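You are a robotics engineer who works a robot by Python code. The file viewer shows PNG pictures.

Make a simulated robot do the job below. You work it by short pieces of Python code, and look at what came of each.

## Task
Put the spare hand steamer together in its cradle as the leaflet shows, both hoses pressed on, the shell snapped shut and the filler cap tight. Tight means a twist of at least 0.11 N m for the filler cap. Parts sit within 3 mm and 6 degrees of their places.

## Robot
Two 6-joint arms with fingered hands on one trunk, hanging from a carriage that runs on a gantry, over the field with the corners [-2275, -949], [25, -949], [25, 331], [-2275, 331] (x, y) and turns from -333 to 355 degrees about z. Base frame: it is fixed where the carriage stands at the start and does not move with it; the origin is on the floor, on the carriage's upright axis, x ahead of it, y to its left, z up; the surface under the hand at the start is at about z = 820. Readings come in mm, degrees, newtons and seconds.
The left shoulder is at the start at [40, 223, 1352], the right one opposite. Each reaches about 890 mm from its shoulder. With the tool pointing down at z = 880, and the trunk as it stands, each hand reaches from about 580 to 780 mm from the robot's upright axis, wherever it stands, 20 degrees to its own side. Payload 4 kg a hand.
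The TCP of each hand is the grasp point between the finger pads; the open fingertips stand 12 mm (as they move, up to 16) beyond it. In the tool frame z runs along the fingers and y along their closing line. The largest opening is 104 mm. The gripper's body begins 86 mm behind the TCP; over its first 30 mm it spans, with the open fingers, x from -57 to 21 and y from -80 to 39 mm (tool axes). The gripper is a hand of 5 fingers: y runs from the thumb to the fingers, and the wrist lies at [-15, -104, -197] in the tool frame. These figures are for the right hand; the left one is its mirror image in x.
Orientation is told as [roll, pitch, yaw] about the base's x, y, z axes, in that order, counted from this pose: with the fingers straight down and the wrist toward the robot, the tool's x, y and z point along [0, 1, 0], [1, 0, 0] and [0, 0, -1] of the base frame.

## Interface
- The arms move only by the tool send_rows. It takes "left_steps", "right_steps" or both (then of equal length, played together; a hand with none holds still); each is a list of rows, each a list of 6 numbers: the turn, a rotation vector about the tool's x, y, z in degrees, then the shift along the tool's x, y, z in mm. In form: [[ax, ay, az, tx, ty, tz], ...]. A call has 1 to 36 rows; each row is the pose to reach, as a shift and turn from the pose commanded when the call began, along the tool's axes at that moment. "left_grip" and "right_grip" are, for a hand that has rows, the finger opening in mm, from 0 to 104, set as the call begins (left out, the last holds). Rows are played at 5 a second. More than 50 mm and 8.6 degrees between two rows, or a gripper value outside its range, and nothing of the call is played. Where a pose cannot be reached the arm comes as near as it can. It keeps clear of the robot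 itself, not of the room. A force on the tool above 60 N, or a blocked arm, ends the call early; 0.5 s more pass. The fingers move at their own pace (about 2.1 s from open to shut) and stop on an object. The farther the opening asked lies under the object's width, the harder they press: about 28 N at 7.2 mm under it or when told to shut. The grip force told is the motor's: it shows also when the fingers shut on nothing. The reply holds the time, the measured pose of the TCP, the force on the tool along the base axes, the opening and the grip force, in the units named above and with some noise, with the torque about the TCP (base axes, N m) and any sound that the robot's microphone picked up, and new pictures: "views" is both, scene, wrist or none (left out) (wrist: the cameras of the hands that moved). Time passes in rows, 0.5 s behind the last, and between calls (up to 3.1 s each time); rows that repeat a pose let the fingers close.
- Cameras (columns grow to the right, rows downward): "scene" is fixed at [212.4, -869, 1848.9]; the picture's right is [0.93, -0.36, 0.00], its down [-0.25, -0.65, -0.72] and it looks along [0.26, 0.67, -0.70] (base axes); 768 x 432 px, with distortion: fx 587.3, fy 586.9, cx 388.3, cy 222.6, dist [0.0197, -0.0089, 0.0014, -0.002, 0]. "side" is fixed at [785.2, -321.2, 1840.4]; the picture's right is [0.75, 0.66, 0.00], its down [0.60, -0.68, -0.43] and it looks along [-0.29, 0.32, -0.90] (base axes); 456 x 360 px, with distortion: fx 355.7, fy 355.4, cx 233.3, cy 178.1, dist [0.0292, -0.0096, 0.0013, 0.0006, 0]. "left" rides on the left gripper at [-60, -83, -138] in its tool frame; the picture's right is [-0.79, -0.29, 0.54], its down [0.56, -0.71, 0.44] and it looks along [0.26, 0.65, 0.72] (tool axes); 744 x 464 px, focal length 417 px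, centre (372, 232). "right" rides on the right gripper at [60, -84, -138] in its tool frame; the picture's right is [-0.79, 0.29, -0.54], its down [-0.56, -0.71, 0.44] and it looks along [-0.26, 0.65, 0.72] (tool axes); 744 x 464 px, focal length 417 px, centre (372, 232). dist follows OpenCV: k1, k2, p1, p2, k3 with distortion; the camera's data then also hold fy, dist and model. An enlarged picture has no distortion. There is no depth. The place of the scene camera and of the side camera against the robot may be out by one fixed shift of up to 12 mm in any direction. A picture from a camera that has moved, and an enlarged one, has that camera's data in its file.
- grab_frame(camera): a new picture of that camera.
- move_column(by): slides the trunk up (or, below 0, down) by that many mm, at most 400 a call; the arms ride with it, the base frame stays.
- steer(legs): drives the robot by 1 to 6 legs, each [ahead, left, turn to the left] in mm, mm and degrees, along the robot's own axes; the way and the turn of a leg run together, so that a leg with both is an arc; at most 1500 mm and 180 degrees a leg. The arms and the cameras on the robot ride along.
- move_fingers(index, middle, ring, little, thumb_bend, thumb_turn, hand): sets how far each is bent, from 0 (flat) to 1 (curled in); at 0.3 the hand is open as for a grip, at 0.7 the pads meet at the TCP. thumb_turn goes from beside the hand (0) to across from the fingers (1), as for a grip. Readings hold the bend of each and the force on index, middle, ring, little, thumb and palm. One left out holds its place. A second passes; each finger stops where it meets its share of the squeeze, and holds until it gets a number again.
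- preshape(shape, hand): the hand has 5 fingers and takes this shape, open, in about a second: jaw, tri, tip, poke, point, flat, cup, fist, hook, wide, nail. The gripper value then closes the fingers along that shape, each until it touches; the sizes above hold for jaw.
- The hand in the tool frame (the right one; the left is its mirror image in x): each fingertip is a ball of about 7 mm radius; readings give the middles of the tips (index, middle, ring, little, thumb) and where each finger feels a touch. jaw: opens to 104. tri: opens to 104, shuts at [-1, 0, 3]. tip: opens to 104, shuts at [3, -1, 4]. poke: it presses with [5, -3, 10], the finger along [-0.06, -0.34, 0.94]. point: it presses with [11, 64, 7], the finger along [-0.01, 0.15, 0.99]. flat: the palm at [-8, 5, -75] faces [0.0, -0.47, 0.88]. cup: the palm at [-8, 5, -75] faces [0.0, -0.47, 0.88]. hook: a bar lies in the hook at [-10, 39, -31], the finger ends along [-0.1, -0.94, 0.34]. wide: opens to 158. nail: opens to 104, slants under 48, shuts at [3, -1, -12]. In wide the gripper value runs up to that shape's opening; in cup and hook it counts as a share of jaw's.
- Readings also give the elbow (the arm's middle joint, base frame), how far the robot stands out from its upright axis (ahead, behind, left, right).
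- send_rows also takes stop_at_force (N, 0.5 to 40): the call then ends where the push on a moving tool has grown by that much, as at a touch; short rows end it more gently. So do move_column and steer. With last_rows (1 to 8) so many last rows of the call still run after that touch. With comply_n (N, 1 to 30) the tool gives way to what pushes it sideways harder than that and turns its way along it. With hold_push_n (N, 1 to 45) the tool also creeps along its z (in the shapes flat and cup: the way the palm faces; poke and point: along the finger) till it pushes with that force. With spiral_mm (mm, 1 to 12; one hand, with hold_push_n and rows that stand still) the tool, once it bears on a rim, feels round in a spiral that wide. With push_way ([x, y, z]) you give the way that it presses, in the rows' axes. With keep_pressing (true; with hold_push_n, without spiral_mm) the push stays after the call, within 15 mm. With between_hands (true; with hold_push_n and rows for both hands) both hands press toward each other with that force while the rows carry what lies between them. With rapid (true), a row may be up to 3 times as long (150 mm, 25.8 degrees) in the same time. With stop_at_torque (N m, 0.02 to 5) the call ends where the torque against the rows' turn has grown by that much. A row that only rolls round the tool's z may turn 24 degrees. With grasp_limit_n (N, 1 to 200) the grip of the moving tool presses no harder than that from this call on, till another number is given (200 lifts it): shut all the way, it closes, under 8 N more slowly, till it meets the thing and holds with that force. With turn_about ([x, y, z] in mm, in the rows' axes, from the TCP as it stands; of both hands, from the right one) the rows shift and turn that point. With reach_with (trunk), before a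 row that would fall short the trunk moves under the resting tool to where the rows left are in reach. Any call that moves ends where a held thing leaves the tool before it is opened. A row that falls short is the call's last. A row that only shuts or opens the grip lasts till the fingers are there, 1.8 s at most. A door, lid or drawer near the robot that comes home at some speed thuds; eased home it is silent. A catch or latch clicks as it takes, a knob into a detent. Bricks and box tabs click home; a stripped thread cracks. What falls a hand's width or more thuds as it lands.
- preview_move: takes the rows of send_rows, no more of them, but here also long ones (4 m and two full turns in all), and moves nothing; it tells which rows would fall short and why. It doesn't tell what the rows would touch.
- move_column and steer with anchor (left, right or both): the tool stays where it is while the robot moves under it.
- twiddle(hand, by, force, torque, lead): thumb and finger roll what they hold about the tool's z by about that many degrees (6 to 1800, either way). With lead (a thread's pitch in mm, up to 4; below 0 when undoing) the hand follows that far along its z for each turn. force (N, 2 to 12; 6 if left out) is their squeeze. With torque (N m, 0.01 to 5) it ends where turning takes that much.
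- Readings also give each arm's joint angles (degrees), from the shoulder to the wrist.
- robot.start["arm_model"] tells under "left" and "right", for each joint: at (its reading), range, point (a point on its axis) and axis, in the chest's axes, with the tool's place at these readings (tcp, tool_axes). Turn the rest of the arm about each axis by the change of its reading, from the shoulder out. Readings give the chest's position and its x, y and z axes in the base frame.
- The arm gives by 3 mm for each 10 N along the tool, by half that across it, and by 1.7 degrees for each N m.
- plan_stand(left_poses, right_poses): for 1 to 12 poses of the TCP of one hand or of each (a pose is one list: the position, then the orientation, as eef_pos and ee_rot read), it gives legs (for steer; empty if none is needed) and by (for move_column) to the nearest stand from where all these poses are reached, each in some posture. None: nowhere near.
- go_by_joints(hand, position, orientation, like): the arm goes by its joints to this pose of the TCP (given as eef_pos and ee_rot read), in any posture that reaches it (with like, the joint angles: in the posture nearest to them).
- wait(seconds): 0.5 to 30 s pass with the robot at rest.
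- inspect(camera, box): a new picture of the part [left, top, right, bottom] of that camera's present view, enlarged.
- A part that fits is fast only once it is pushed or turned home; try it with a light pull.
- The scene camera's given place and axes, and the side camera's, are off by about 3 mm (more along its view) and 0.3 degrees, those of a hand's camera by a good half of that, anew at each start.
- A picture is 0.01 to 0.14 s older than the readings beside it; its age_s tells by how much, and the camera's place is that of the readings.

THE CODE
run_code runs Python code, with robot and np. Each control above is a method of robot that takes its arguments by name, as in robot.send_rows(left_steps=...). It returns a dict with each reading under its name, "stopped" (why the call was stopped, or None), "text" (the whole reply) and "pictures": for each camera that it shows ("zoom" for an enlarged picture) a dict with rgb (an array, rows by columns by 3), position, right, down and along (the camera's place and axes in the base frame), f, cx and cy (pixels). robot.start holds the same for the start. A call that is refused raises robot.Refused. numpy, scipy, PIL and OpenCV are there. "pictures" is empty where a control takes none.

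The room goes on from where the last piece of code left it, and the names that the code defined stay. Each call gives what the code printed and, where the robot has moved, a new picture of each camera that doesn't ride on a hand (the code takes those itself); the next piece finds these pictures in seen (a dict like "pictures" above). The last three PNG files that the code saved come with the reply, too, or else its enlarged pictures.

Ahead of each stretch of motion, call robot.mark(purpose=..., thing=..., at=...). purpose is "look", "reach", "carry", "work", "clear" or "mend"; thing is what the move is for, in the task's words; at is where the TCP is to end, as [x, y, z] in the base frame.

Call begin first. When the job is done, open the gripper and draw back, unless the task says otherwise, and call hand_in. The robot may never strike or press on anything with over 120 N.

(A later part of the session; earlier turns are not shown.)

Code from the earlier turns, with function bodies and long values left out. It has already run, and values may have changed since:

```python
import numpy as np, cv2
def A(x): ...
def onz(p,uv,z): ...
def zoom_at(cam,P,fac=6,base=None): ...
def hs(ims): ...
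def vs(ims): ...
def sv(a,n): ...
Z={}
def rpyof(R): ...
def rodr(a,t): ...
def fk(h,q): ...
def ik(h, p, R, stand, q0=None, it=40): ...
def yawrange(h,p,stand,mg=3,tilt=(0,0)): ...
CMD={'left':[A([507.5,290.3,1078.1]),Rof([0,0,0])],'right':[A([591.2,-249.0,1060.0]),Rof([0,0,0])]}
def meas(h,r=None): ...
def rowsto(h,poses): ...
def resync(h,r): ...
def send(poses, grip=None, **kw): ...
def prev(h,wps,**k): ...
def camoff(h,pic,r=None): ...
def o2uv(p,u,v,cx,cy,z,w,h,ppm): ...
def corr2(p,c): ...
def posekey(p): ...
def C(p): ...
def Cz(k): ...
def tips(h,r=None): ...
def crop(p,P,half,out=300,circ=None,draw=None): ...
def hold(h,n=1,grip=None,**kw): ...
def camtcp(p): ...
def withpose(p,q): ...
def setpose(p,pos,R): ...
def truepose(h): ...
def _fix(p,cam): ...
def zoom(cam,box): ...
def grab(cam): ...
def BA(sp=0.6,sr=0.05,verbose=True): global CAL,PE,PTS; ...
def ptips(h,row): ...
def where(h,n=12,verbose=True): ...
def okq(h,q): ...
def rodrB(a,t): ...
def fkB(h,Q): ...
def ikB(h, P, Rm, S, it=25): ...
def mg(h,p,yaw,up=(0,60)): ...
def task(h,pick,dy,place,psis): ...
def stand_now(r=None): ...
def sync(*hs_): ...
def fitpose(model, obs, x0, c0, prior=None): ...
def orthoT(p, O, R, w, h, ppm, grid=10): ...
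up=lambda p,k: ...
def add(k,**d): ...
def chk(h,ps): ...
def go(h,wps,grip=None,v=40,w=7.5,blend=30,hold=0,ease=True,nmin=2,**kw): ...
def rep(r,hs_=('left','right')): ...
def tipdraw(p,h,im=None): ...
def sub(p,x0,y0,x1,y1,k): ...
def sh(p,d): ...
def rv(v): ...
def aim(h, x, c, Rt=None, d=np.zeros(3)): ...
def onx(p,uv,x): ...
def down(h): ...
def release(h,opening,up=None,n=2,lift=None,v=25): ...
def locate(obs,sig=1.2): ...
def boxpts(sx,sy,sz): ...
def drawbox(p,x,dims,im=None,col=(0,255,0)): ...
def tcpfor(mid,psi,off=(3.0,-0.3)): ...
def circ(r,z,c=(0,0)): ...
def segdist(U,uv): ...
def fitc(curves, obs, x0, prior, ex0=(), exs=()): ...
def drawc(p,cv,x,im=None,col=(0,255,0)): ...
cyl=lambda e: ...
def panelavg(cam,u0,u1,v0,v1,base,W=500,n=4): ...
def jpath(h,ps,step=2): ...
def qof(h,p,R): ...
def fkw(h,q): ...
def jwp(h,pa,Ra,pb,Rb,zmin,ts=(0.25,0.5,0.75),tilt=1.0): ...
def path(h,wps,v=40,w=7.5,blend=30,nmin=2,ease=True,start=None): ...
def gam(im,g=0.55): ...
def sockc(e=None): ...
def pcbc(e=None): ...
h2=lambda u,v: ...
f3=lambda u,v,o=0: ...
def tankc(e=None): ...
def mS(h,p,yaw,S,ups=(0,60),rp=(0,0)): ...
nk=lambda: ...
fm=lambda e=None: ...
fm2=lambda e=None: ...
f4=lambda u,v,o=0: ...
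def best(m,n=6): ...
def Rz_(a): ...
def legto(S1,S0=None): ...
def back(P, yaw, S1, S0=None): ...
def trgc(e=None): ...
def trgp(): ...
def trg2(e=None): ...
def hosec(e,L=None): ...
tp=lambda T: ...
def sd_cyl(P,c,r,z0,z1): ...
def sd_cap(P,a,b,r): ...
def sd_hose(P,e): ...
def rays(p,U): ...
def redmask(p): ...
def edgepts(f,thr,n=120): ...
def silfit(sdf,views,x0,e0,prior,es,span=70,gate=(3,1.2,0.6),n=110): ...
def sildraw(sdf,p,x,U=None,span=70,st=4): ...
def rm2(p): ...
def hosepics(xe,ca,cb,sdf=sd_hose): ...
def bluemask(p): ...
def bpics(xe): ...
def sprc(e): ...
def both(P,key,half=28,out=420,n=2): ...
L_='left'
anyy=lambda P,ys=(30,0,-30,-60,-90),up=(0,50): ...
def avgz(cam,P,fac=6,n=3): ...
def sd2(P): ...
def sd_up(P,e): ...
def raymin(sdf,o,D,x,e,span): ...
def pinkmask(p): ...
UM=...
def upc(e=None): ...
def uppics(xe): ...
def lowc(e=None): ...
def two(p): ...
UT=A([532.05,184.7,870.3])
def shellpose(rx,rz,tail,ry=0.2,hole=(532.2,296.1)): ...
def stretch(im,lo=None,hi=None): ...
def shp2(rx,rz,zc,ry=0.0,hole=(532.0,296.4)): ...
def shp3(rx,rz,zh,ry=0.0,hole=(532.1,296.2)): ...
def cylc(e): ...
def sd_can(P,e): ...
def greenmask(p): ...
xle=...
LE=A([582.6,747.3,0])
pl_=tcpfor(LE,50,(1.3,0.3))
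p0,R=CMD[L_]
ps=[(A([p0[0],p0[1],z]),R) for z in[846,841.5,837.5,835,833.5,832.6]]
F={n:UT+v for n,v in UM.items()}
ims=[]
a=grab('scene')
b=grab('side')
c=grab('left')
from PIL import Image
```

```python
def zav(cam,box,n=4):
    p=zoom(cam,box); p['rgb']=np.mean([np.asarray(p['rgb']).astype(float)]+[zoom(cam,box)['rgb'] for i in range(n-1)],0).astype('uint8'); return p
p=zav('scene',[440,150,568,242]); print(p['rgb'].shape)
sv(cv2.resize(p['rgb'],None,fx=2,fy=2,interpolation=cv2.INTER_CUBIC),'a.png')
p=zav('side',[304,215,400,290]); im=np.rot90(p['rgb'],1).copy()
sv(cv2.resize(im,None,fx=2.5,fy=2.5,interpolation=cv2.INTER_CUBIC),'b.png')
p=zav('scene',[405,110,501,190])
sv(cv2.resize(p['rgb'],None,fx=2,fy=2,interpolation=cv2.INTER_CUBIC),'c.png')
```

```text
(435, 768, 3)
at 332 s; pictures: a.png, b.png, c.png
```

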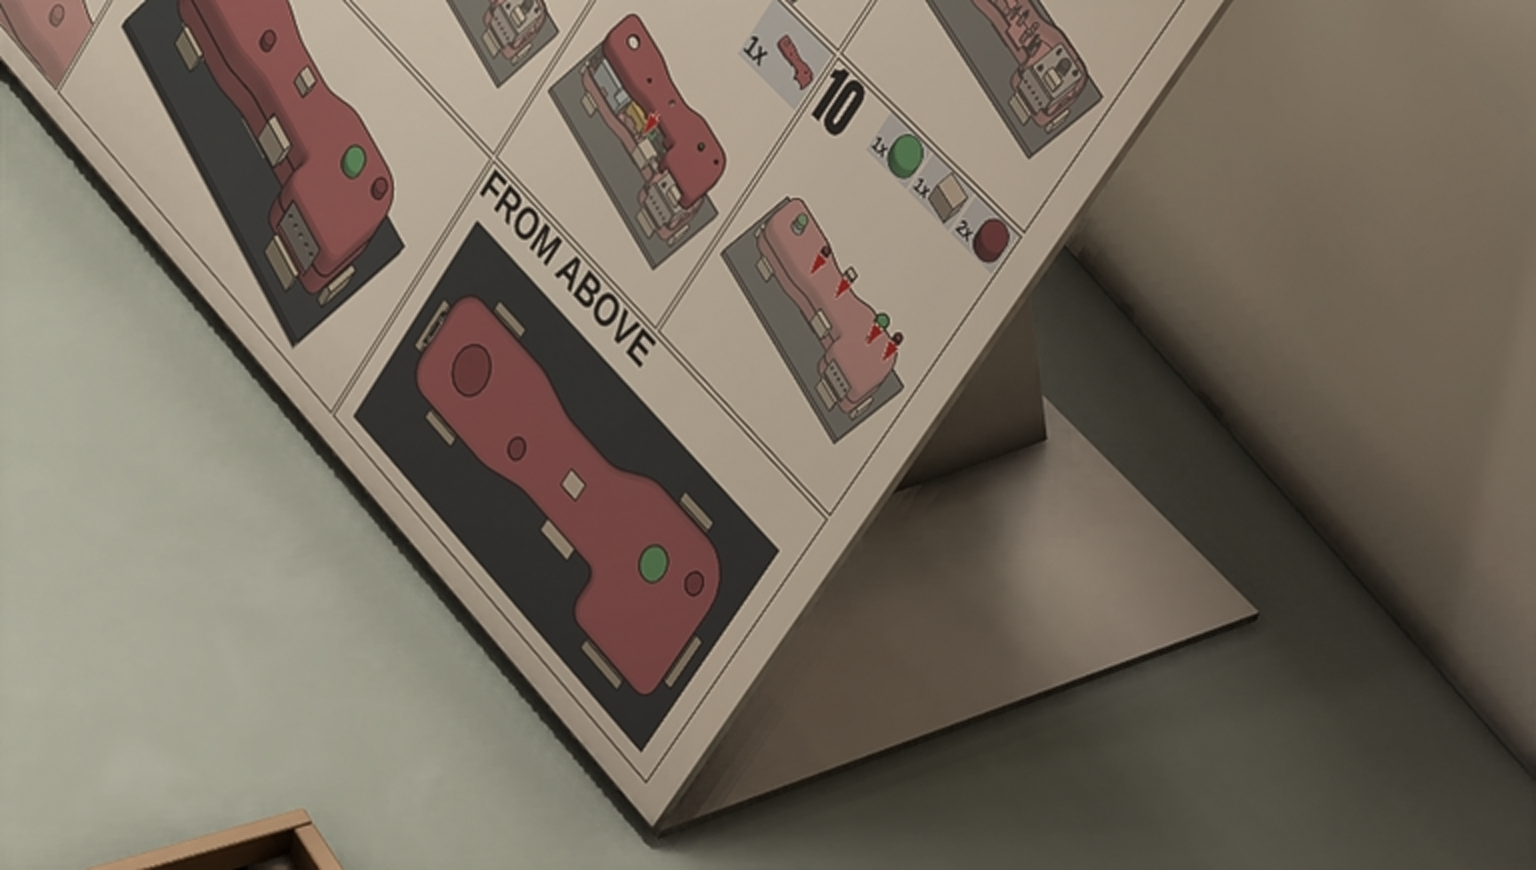

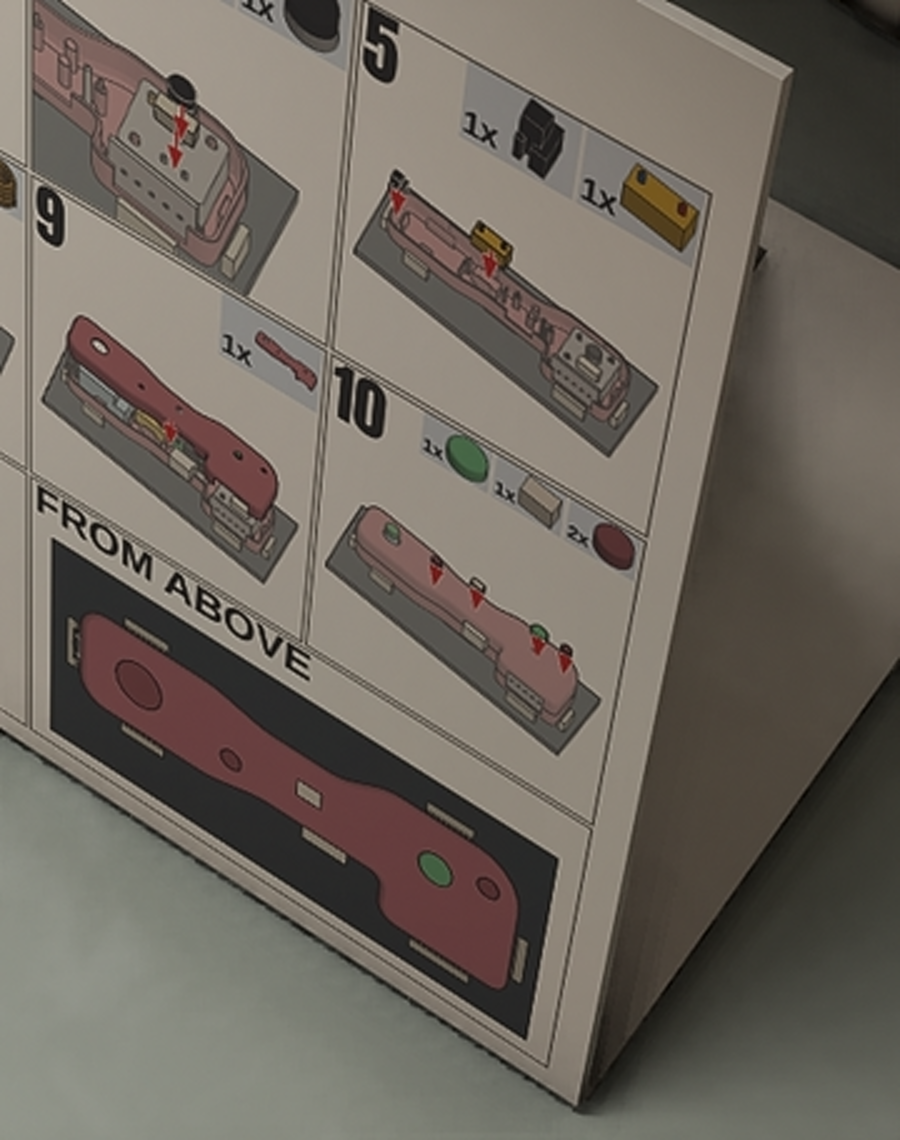

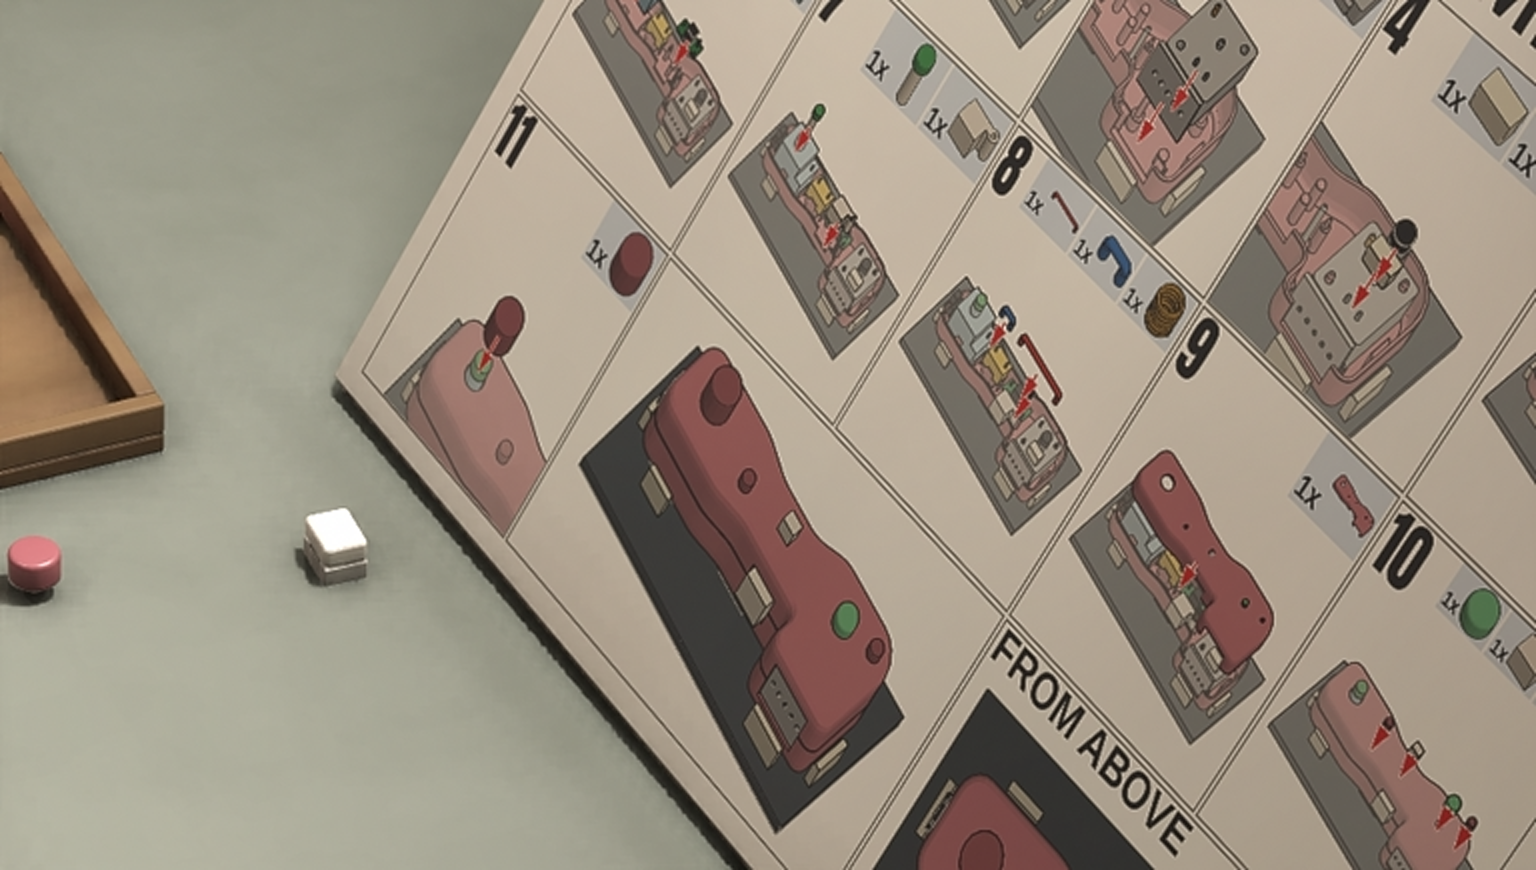

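```python
def rs(im,h=380): im=np.asarray(im).astype('uint8'); return cv2.resize(im,(int(im.shape[1]*h/im.shape[0]),h),interpolation=cv2.INTER_CUBIC)
sv(vs([hs([rs(Z[k]['rgb']) for k in ['le_scene','le_side','sl_scene','sl_side']]),hs([rs(Z[k]['rgb']) for k in ['f_ledscene','f_ledside','f_stubscene','f_stubside']])]),'a.png')
sv(vs([hs([rs(Z[k]['rgb']) for k in ['p1_scene','p1_side','p2_scene','p2_side']]),hs([rs(Z[k]['rgb']) for k in ['f_h1scene','f_h1side','f_h2scene','f_h2side']])]),'b.png')
print(xle)
```

```text
[582.62 747.28 829.53   0.     0.     0.    10.51   9.83   1.08]
at 332 s; pictures: none, as the robot has not moved
```

View /tmp/a.png

```text
The path /tmp/a.png does not exist. Please provide a valid path.
```

```python
import os
print(os.getcwd())
sv(vs([hs([rs(Z[k]['rgb']) for k in ['le_scene','le_side','sl_scene','sl_side']]),hs([rs(Z[k]['rgb']) for k in ['f_ledscene','f_ledside','f_stubscene','f_stubside']])]),'d.png')
sv(vs([hs([rs(Z[k]['rgb']) for k in ['p1_scene','p1_side','p2_scene','p2_side']]),hs([rs(Z[k]['rgb']) for k in ['f_h1scene','f_h1side','f_h2scene','f_h2side']])]),'e.png')
print(Image.open('d.png').size,Image.open('e.png').size, [Z[k]['rgb'].shape for k in ['le_scene','le_side','sl_scene','sl_side','f_ledscene','f_ledside']])
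```

```text
/workdir/runs/start0
(2302, 760) (2302, 760) [(419, 419, 3), (420, 419, 3), (419, 419, 3), (420, 420, 3), (435, 768, 3), (360, 456, 3)]
at 332 s; pictures: none, as the robot has not moved
```

```python
PP={'led':(536.8,96.4,904.6),'stub':(531.2,179.7,906.3),'h1':(519.1,231.8,901.5),'h2':(547.8,63.6,901.6),'big':(530.9,295.9,919.6)}
def cr(k,P,half=16): 
    p=Z[k]; 
    return crop(C(p) if k.startswith('f_') else p,P,half,400)
sv(vs([hs([rs(Z[k]['rgb'],400)[:400,:399] for k in ['le_scene','le_side','sl_scene','sl_side']]),hs([cr('f_'+n+c,PP[n])[:,:399] for n in('led','stub') for c in('scene','side')])]),'a.png')
sv(vs([hs([rs(Z[k]['rgb'],400)[:400,:399] for k in ['p1_scene','p1_side','p2_scene','p2_side']]),hs([cr('f_'+n+c,PP[n])[:,:399] for n in('h1','h2') for c in('scene','side')])]),'b.png')
```

```text
at 332 s; pictures: a.png, b.png
```

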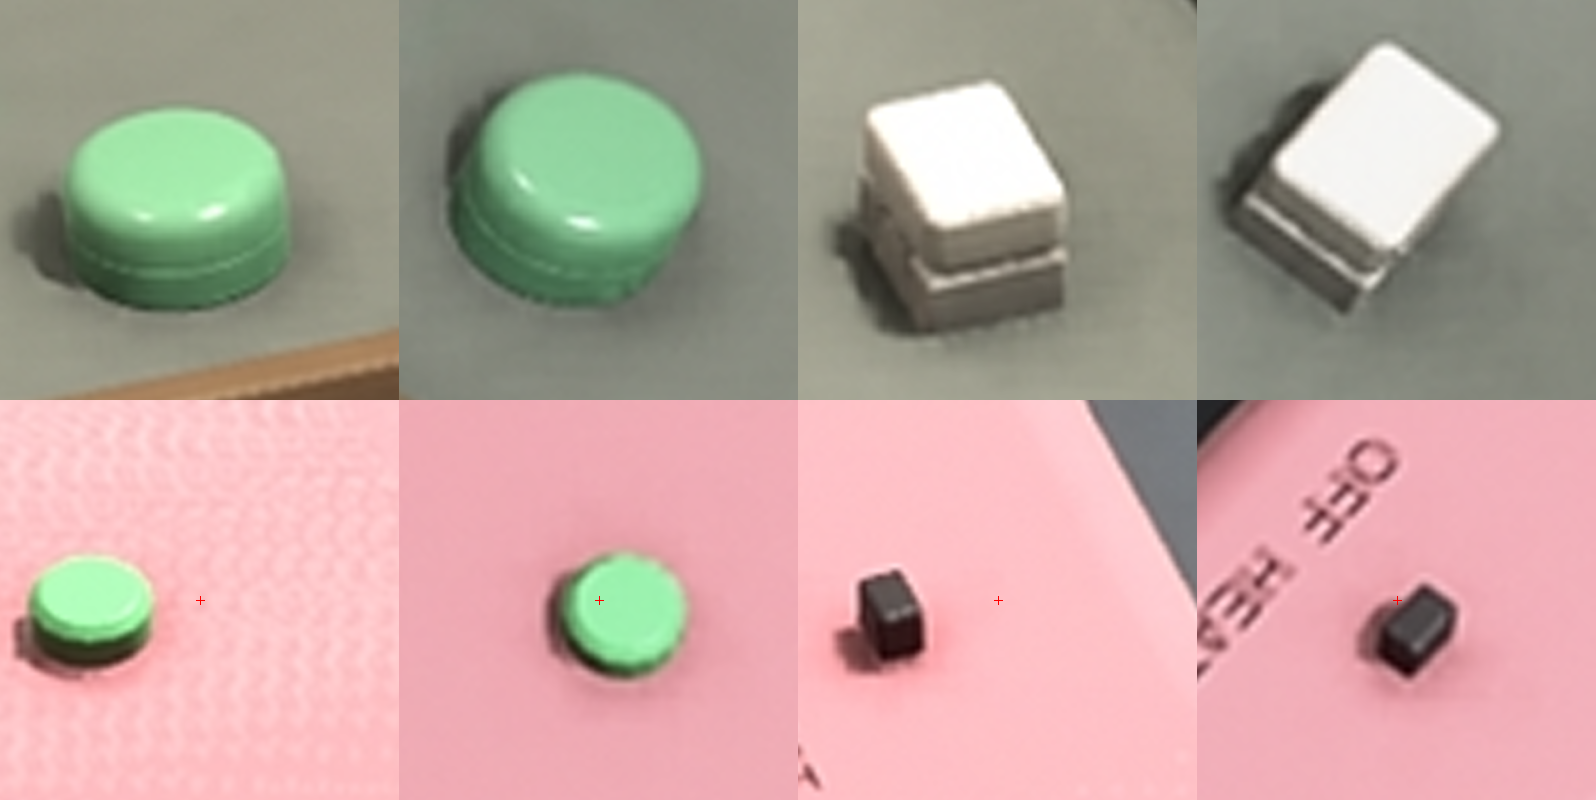

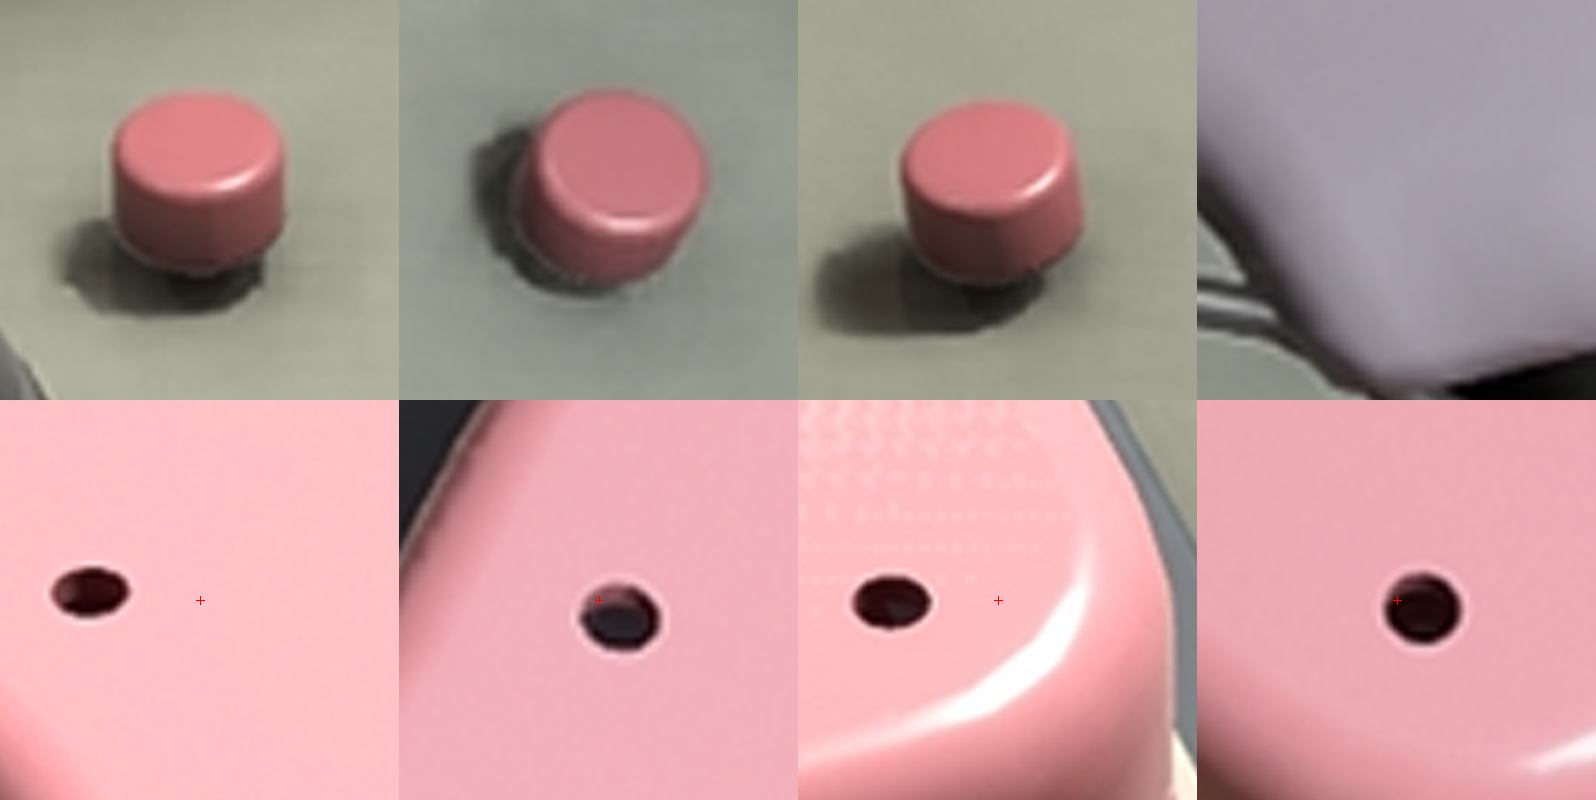

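```python
S=stand_now(); print(np.round(S,1))
T={'LED':(537,96,914),'sl':(737,328,833),'stub':(531,180,915),'p1':(658,350,833),'h1':(519,232,914),'p2':(352,323,833),'h2':(548,64,914),'cap':(403,-128,840),'neck':(531,296,920)}
yaws=[60,45,30,15,0,-15,-30,-45,-60,-75,-90,-105]
print('      ',yaws)
for cz in (1434,1400,1370,1340):
    print('chest',cz)
    for k,P in T.items():
        print('%5s'%k,[int(mS(L_,P,y,[S[0],S[1],S[2],cz],ups=(0,35))[0]) for y in yaws])
```

```text
[ -88.   308.   -49.9 1434.2]
       [60, 45, 30, 15, 0, -15, -30, -45, -60, -75, -90, -105]
chest 1434
  LED [8, 19, 19, 18, 19, 24, 27, 31, 35, 38, 40, 34]
   sl [-20, -20, -20, -20, -20, -20, -20, -20, -20, -20, -20, -20]
 stub [12, 19, 25, 26, 29, 32, 36, 41, 45, 47, 44, 35]
   p1 [0, 14, 23, 29, 31, 25, 23, 26, 21, -20, -20, -20]
   h1 [9, 17, 24, 31, 34, 38, 38, 37, 38, 41, 44, 41]
   p2 [10, 9, 10, 14, 21, 27, 28, 25, 25, 28, 29, 31]
   h2 [-20, 5, 18, 19, 20, 23, 25, 29, 32, 35, 37, 28]
  cap [-20, -20, -20, -20, -20, -20, -20, -11, -4, -7, -20, -20]
 neck [8, 15, 23, 31, 37, 35, 34, 35, 34, 31, 30, 32]
chest 1400
  LED [12, 18, 19, 18, 19, 24, 28, 32, 36, 39, 36, 30]
   sl [-20, -20, -20, 1, 8, 11, 6, -20, -20, -20, -20, -20]
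 stub [7, 14, 21, 27, 29, 33, 38, 39, 40, 42, 41, 33]
   p1 [16, 26, 34, 39, 38, 31, 28, 29, 34, 20, -20, -20]
   h1 [4, 12, 19, 26, 32, 34, 32, 32, 33, 36, 40, 40]
   p2 [9, 7, 9, 13, 20, 25, 23, 22, 21, 22, 23, 25]
   h2 [0, 15, 18, 19, 20, 23, 26, 29, 33, 36, 37, 31]
  cap [-20, -20, -20, -20, -20, -15, -7, -5, -1, 5, 8, -20]
 neck [2, 10, 17, 25, 32, 30, 29, 30, 26, 22, 23, 26]
chest 1370
  LED [8, 14, 19, 18, 19, 24, 28, 32, 37, 37, 33, 26]
   sl [-20, -20, 5, 16, 21, 23, 21, 10, -20, -20, -20, -20]
 stub [3, 10, 17, 23, 28, 33, 36, 35, 36, 38, 39, 31]
   p1 [25, 31, 39, 46, 43, 36, 31, 31, 34, 31, 14, -20]
   h1 [0, 7, 14, 21, 27, 30, 28, 28, 29, 32, 35, 37]
   p2 [8, 6, 7, 12, 20, 19, 17, 16, 16, 17, 18, 20]
   h2 [9, 17, 18, 18, 20, 23, 26, 30, 34, 37, 33, 27]
  cap [-20, -20, -20, -20, -20, -9, -10, -8, -4, 3, 11, 8]
 neck [-20, 5, 12, 20, 27, 25, 25, 24, 15, 10, 14, 20]
chest 1340
  LED [4, 11, 17, 18, 20, 24, 28, 33, 34, 33, 29, 23]
   sl [-20, 3, 17, 25, 30, 31, 30, 23, 2, -20, -20, -20]
 stub [0, 6, 13, 19, 23, 28, 32, 31, 32, 35, 37, 29]
   p1 [20, 26, 34, 42, 44, 39, 34, 31, 30, 30, 26, -3]
   h1 [-20, 3, 10, 16, 22, 26, 24, 24, 25, 28, 30, 33]
   p2 [6, 5, 6, 10, 16, 13, 11, 11, 12, 13, 14, 15]
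   h2 [8, 14, 17, 18, 20, 23, 26, 30, 34, 33, 29, 24]
  cap [-20, -20, -20, -20, -20, -12, -13, -11, -5, 1, 9, 13]
 neck [-20, 0, 7, 15, 23, 21, 21, -20, -20, -20, -6, 12]
at 332 s; pictures: none, as the robot has not moved
```

```python
tgt=tcpfor([536.8,96.4,924],0,off=(1.3,1.2)); print(tgt)
wps=[((583.4,746.2,856),[0,0,50]),((600,640,880),[0,0,45]),((615,430,925),[0,0,22]),((585,250,942),[0,0,5]),((tgt[0],tgt[1],940),[0,0,0]),(tgt,[0,0,0])]
ps=path(L_,wps,v=42,w=7.5,blend=[15,40,40,40,12]); print(len(ps)); jpath(L_,ps,3)
robot.mark(purpose='carry',thing='green lens',at=[float(v) for v in tgt])
r=go(L_,wps,v=42,blend=[15,40,40,40,12],hold=1)
im=both((536.8,96.4,910),'lh',half=26,out=600)
Z['l25']=grab('left'); 
sv(im,'a.png'); sv(Z['l25']['rgb'],'b.png')
```

```text
[535.6  95.1 924. ]
19
1 [584. 746. 849.] 50 [-35.  53.  60.  19. -39. 109.] 0.0 31
4 [599. 639. 880.] 44 [-35.  55.  78.  16. -53. 112.] 0.1 31
7 [609. 519. 906.] 32 [-25.  50.  88.   9. -63.  99.] 0.0 41
10 [610. 399. 928.] 19 [-11.  38.  91.   1. -70.  80.] 0.0 45
13 [590. 279. 939.] 8 [  2.  23.  90.  -9. -73.  62.] 0.0 42
16 [557. 161. 941.] 2 [ 13.   7.  83. -23. -73.  54.] 0.0 30
19 [536.  95. 924.] 0 [ 18.  -1.  72. -31. -68.  56.] 0.0 22
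left t 336.5 pos [536.9  93.1 924.6] rot [-0.1 -0.3 -0.1] d [ 1.3 -2.   0.6] F [-0.5 -0.5  0.8] T [ 0.02  0.05 -0.01] open 18.4 ff [4.5, 4.5, 0.0, 0.0, 8.2, 0.1]
   >  {'left_touch': [[-4.3, 11.1, 3.8], [8.1, 11.1, 2.9], None, None, [0.1, -8.7, 2.6]]}
at 337 s; pictures: scene, side, a.png, b.png
```

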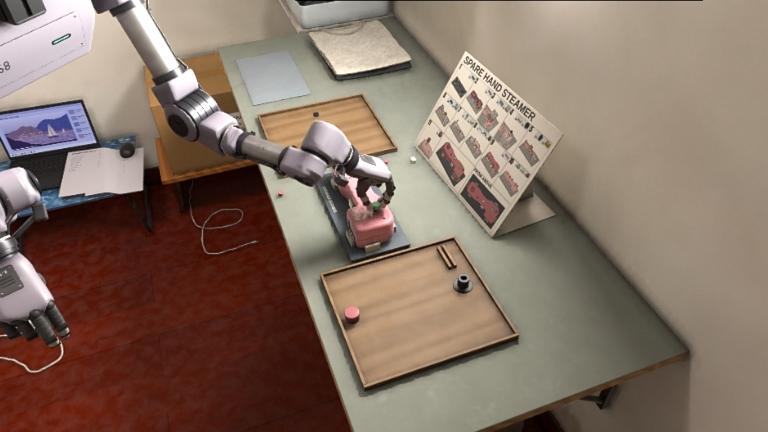

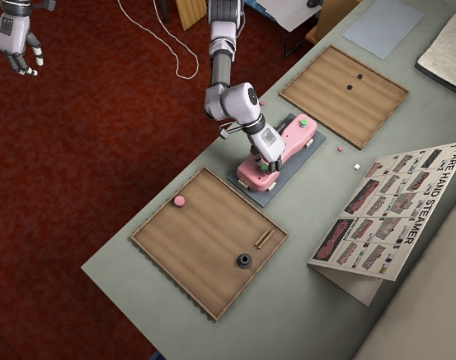

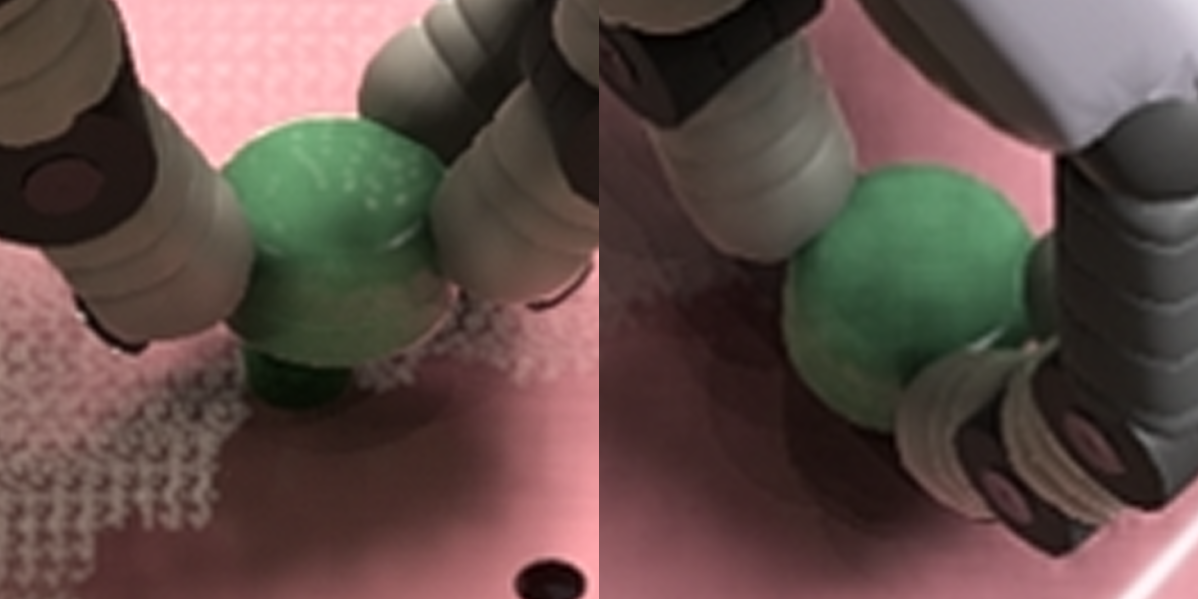

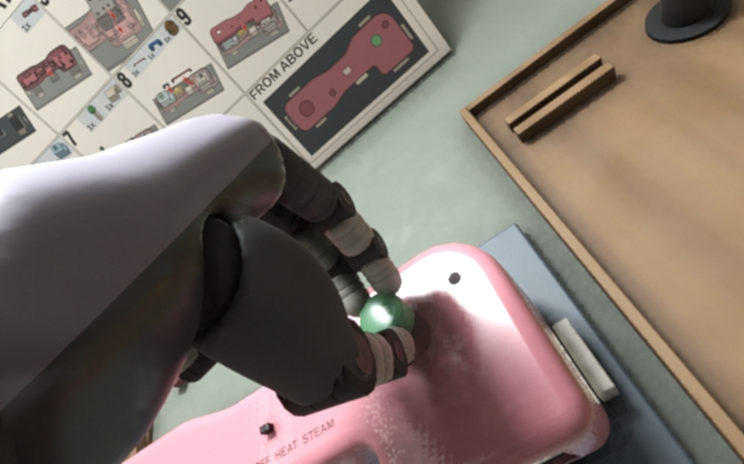

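```python
ps_,pd_=Z['lh_scene'],Z['lh_side']
def gm(p):
    im=cv2.GaussianBlur(np.asarray(p['rgb']).astype(float),(0,0),1.5); return (im[...,1]-im[...,0])/(im.sum(2)+20)
sv(hs([np.clip(128+gm(p)*900,0,255)[...,None].repeat(3,2) for p in(ps_,pd_)]),'a.png')
```

```text
at 337 s; pictures: a.png
```

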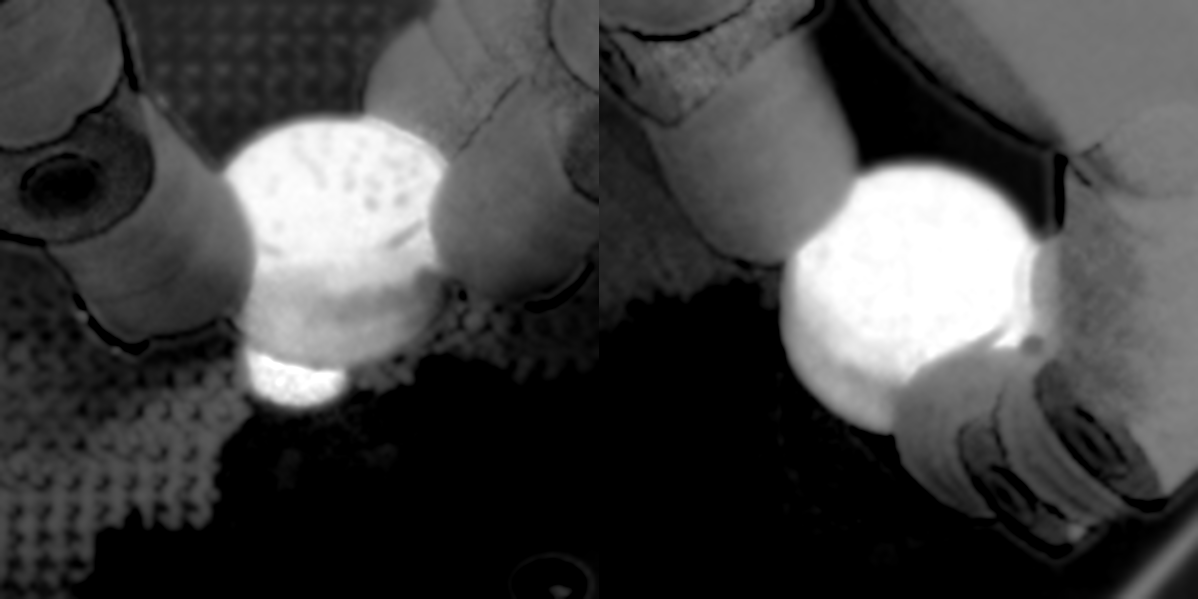

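```python
cvl=lambda e:{'top':circ(10.2,-0.4),'bot':circ(10.5,-9.83)}
obs=[(ps_,'top',[(228,165),(250,141),(290,122),(330,116),(360,119),(400,130),(430,148)]),
     (ps_,'bot',[(232,329),(260,350),(300,364),(335,367),(380,360),(420,339),(445,310)]),
     (pd_,'top',[(270,174),(320,164),(360,172),(400,195),(430,232)]),
     (pd_,'bot',[(183,310),(188,350),(210,390),(250,421),(290,432)])]
xl=fitc(cvl,obs,[538,95,921,0,0,0],[5,5,5,3,3,0.1])
xled=fitc(lambda e:{'b':circ(4.85,0)},[(ps_,'b',[(250,385),(270,403),(298,409),(325,403),(346,386)])],[536.8,96.4,901.5,0,0,0],[2,2,0.05,.01,.01,.01])
print(onz(ps_,(551,581),901.6))
sv(hs([drawc(p,{'l':circ(4.85,0)},xled,drawc(p,cvl(0),xl),(255,255,0)) for p in(ps_,pd_)]),'a.png')
print('bottom centre',xl[:3]+rv(xl[3:6])@A([0,0,-9.83]))
```

```text
fit [539.24  93.26 923.75   2.66  -0.41  -0.  ] res [-0.1, -0.3, -0.3, -0.2, -0.1, -0.1, -0.2, -0.3, -0.2, -0.2, -0.1, -0.0, 0.2, 0.4, 0.4, 0.1, -0.1, -0.3, -0.6, -0.1, -0.2, -0.4, -0.5, -0.5]
fit [536.65  96.79 901.5    0.    -0.    -0.  ] res [0.2, -0.1, -0.1, -0.0, 0.2]
[547.83  63.79 901.6 ]
bottom centre [539.31  93.72 913.93]
at 337 s; pictures: a.png
```

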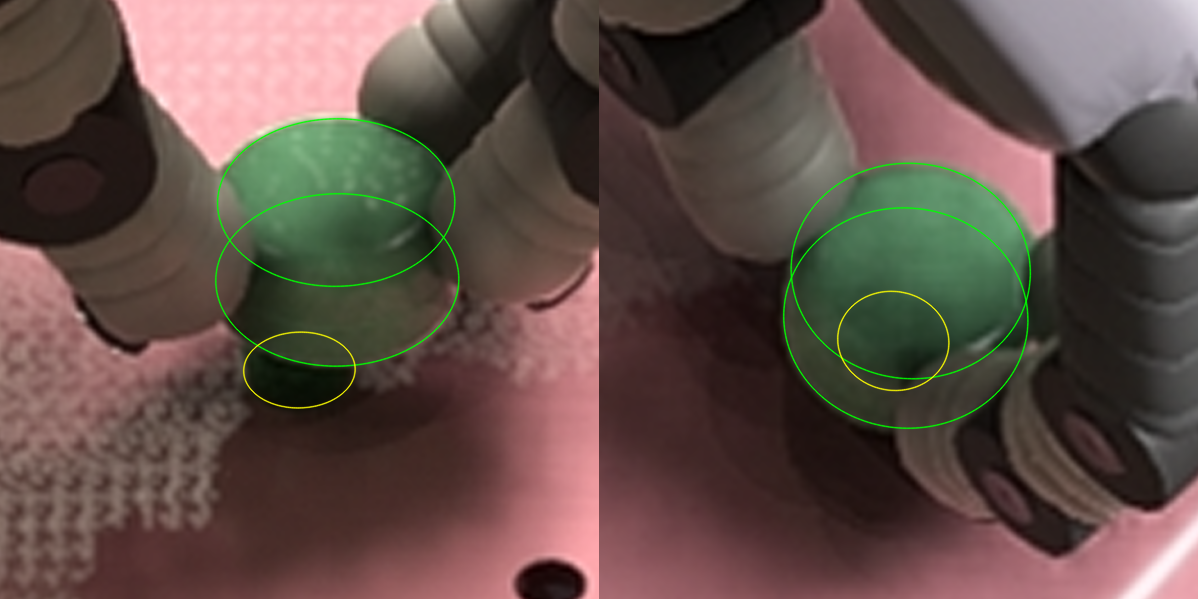

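```python
p0=CMD[L_][0].copy(); m0=A(r['left_eef_pos'])
t=p0+A([-2.4,2.6,-7.0])
robot.mark(purpose='carry',thing='green lens',at=[535.6,96,911])
r=go(L_,[(t,None)],v=4,hold=1)
im=both((536.8,96.4,908),'lh2',half=26,out=600)
ps_,pd_=Z['lh2_scene'],Z['lh2_side']
x1=xl.copy(); x1[:3]+=A(r['left_eef_pos'])-m0; print(x1)
sv(vs([im,hs([drawc(p,{'l':circ(4.85,0)},xled,drawc(p,cvl(0),x1),(255,255,0)) for p in(ps_,pd_)])]),'a.png')
```

```text
left t 337.8 pos [536.   98.4 917.6] rot [ 0.   0.1 -0.1] d [2.8 0.7 0.6] F [ 0.2 -0.3  0.1] T [0.02 0.02 0.02] open 18.4 ff [4.9, 4.3, 0.0, 0.0, 8.6, 0.0]
   >  {'left_touch': [[-5.3, 11.9, 3.3], [8.0, 11.0, 2.7], None, None, [0.8, -8.4, 1.9]]}
[538.34  98.56 916.75   2.66  -0.41  -0.  ]
at 338 s; pictures: scene, side, a.png
```

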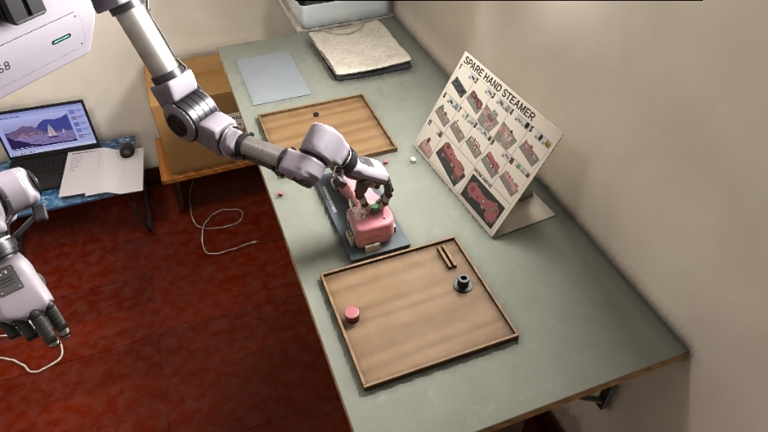

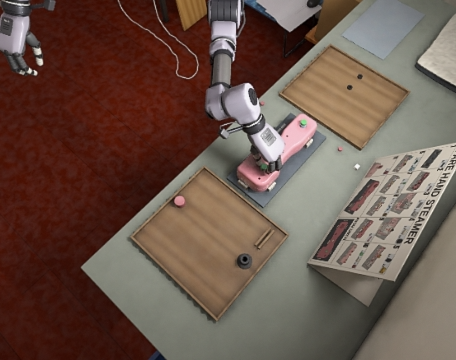

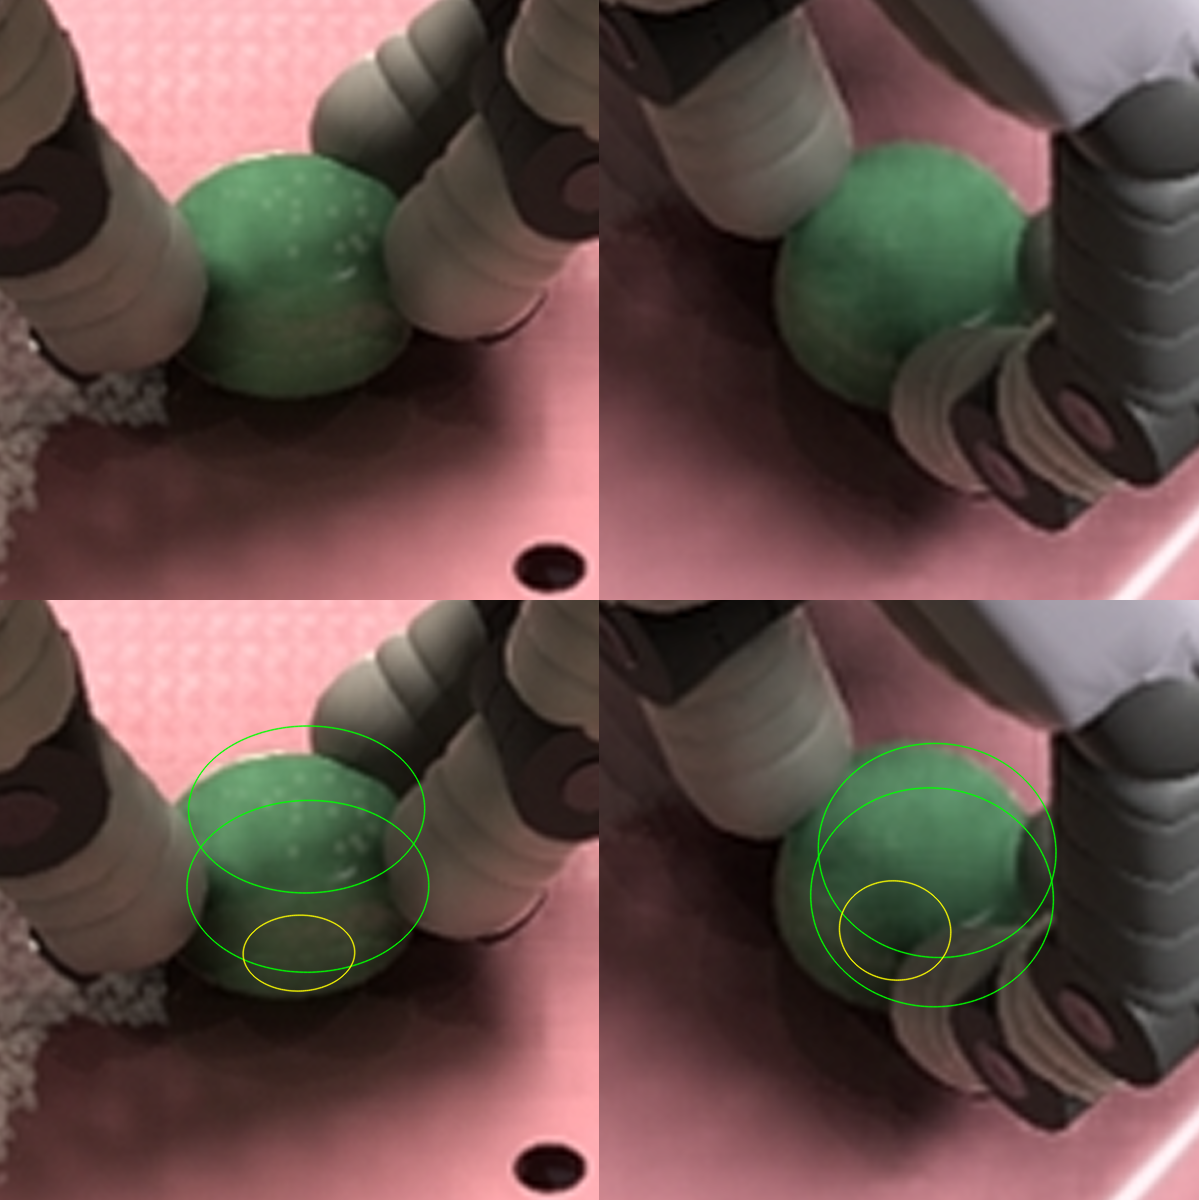

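```python
obs=[(ps_,'top',[(180,200),(210,175),(250,159),(290,154),(330,160),(370,178),(395,200)]),
     (ps_,'bot',[(185,356),(215,381),(255,396),(290,398),(335,391),(375,369),(405,335)]),
     (pd_,'top',[(262,151),(310,142),(350,149),(392,174),(424,212)]),
     (pd_,'bot',[(176,290),(181,325),(205,368),(245,398),(285,410)])]
xl2=fitc(cvl,obs,[537,96,916.7,0,0,0],[5,5,5,3,3,0.1])
print('bottom centre',xl2[:3]+rv(xl2[3:6])@A([0,0,-9.83]), CMD[L_][0])
```

```text
fit [536.19  97.49 915.43   0.22   1.18  -0.  ] res [-0.1, 0.1, 0.0, -0.1, -0.0, 0.0, -0.1, 0.1, -0.0, -0.2, -0.1, -0.1, 0.2, -0.0, -0.0, -0.2, -0.3, -0.3, -0.5, -0.2, -0.2, -0.3, -0.3, -0.3]
bottom centre [535.99  97.53 905.61] [533.2  97.7 917. ]
at 338 s; pictures: none, as the robot has not moved
```

```python
p0=CMD[L_][0].copy(); R0=CMD[L_][1]
robot.mark(purpose='carry',thing='green lens',at=[533.8,97,912.5])
ps=[(p0+A([0.6,-0.7,-0.3]),R0)]+[(p0+A([0.6,-0.7,-d]),R0) for d in (1.5,2.7,3.9,5.0,6.0)]
r=send({L_:ps+[ps[-1]]},stop_at_force=5)
im=both((536.8,96.4,906),'lh3',half=26,out=600); sv(im,'a.png'); print(CMD[L_][0], r.get('left_mean force'))
```

```text
left t 339.9 pos [533.9  96.3 914.5] rot [0.1 0.1 0. ] d [-0.21  0.04  0.42] F [-1.4  0.3  1.4] T [ 0.   -0.01 -0.05] open 19.0 ff [4.3, 4.8, 0.1, 0.0, 8.8, 0.1]
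   > stopped in row 7 (left hand): the force on the tool changed by as much as was asked; the commanded pose now lies on the row's line, as far along as the tool got {'left_touch': [[-4.5, 11.3, 2.8], [8.1, 9.4, 2.3], None, None, [0.3, -9.2, 1.9]], 'heard': 'snap'}
[534.11  96.26 914.08] None
at 340 s; pictures: scene, side, a.png
```

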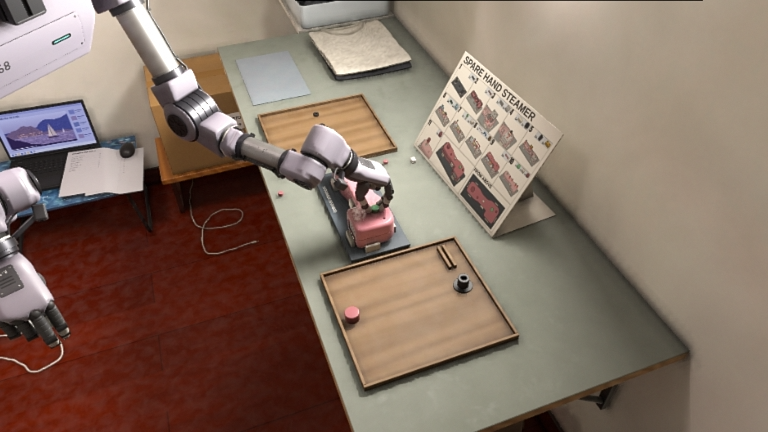

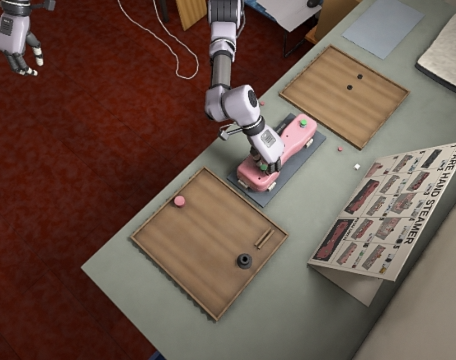

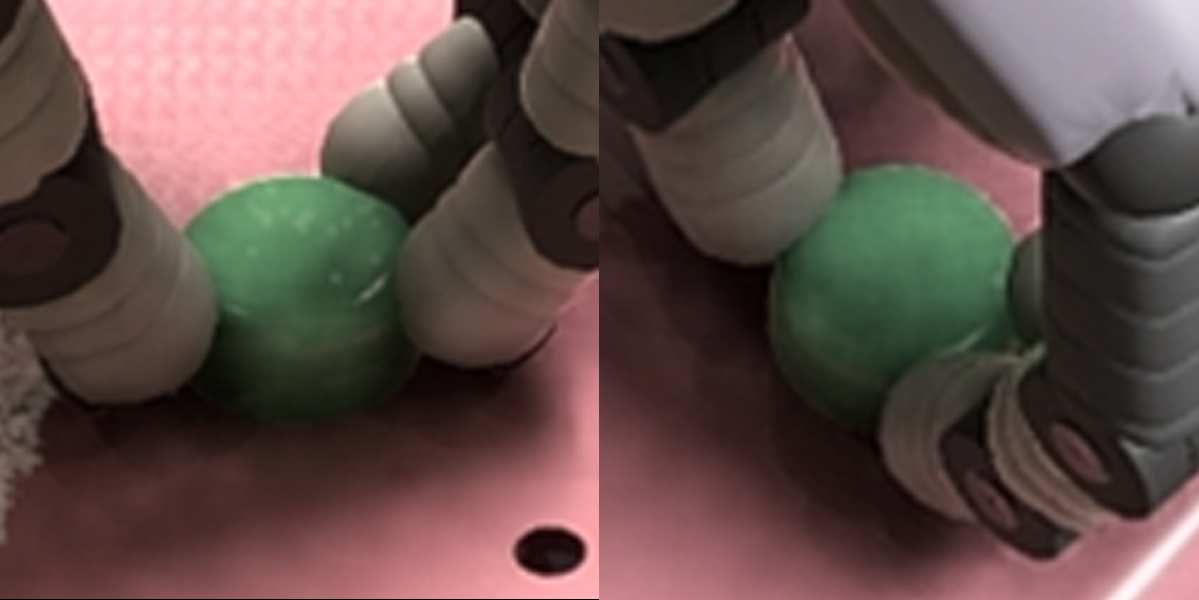

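```python
ps_,pd_=Z['lh3_scene'],Z['lh3_side']
obs=[(ps_,'top',[(188,222),(215,199),(255,181),(298,176),(340,183),(380,200),(406,222)]),
     (ps_,'bot',[(196,382),(225,405),(262,418),(298,421),(345,413),(385,391),(415,357)]),
     (pd_,'top',[(255,173),(300,165),(340,171),(382,196),(412,232)]),
     (pd_,'bot',[(170,310),(175,346),(198,388),(238,419),(275,431)])]
xl3=fitc(cvl,obs,[537,96,912,0,0,0],[5,5,5,3,3,0.1])
print('bottom centre',xl3[:3]+rv(xl3[3:6])@A([0,0,-9.83]), CMD[L_][0])
sv(hs([gam(drawc(p,cvl(0),xl3),0.7) for p in(ps_,pd_)]),'a.png')
im=both((737,328,828),'sl2',half=18,out=600,n=4); sv(im,'b.png')
```

```text
fit [536.49  96.09 911.83   0.75   0.39  -0.  ] res [-0.2, -0.0, -0.1, -0.1, 0.1, 0.0, -0.2, 0.0, -0.1, -0.1, -0.1, -0.0, 0.2, -0.0, 0.0, -0.1, -0.2, -0.1, -0.3, -0.1, -0.0, -0.1, -0.3, -0.3]
bottom centre [536.42  96.22 902.  ] [534.11  96.26 914.08]
at 340 s; pictures: a.png, b.png
```

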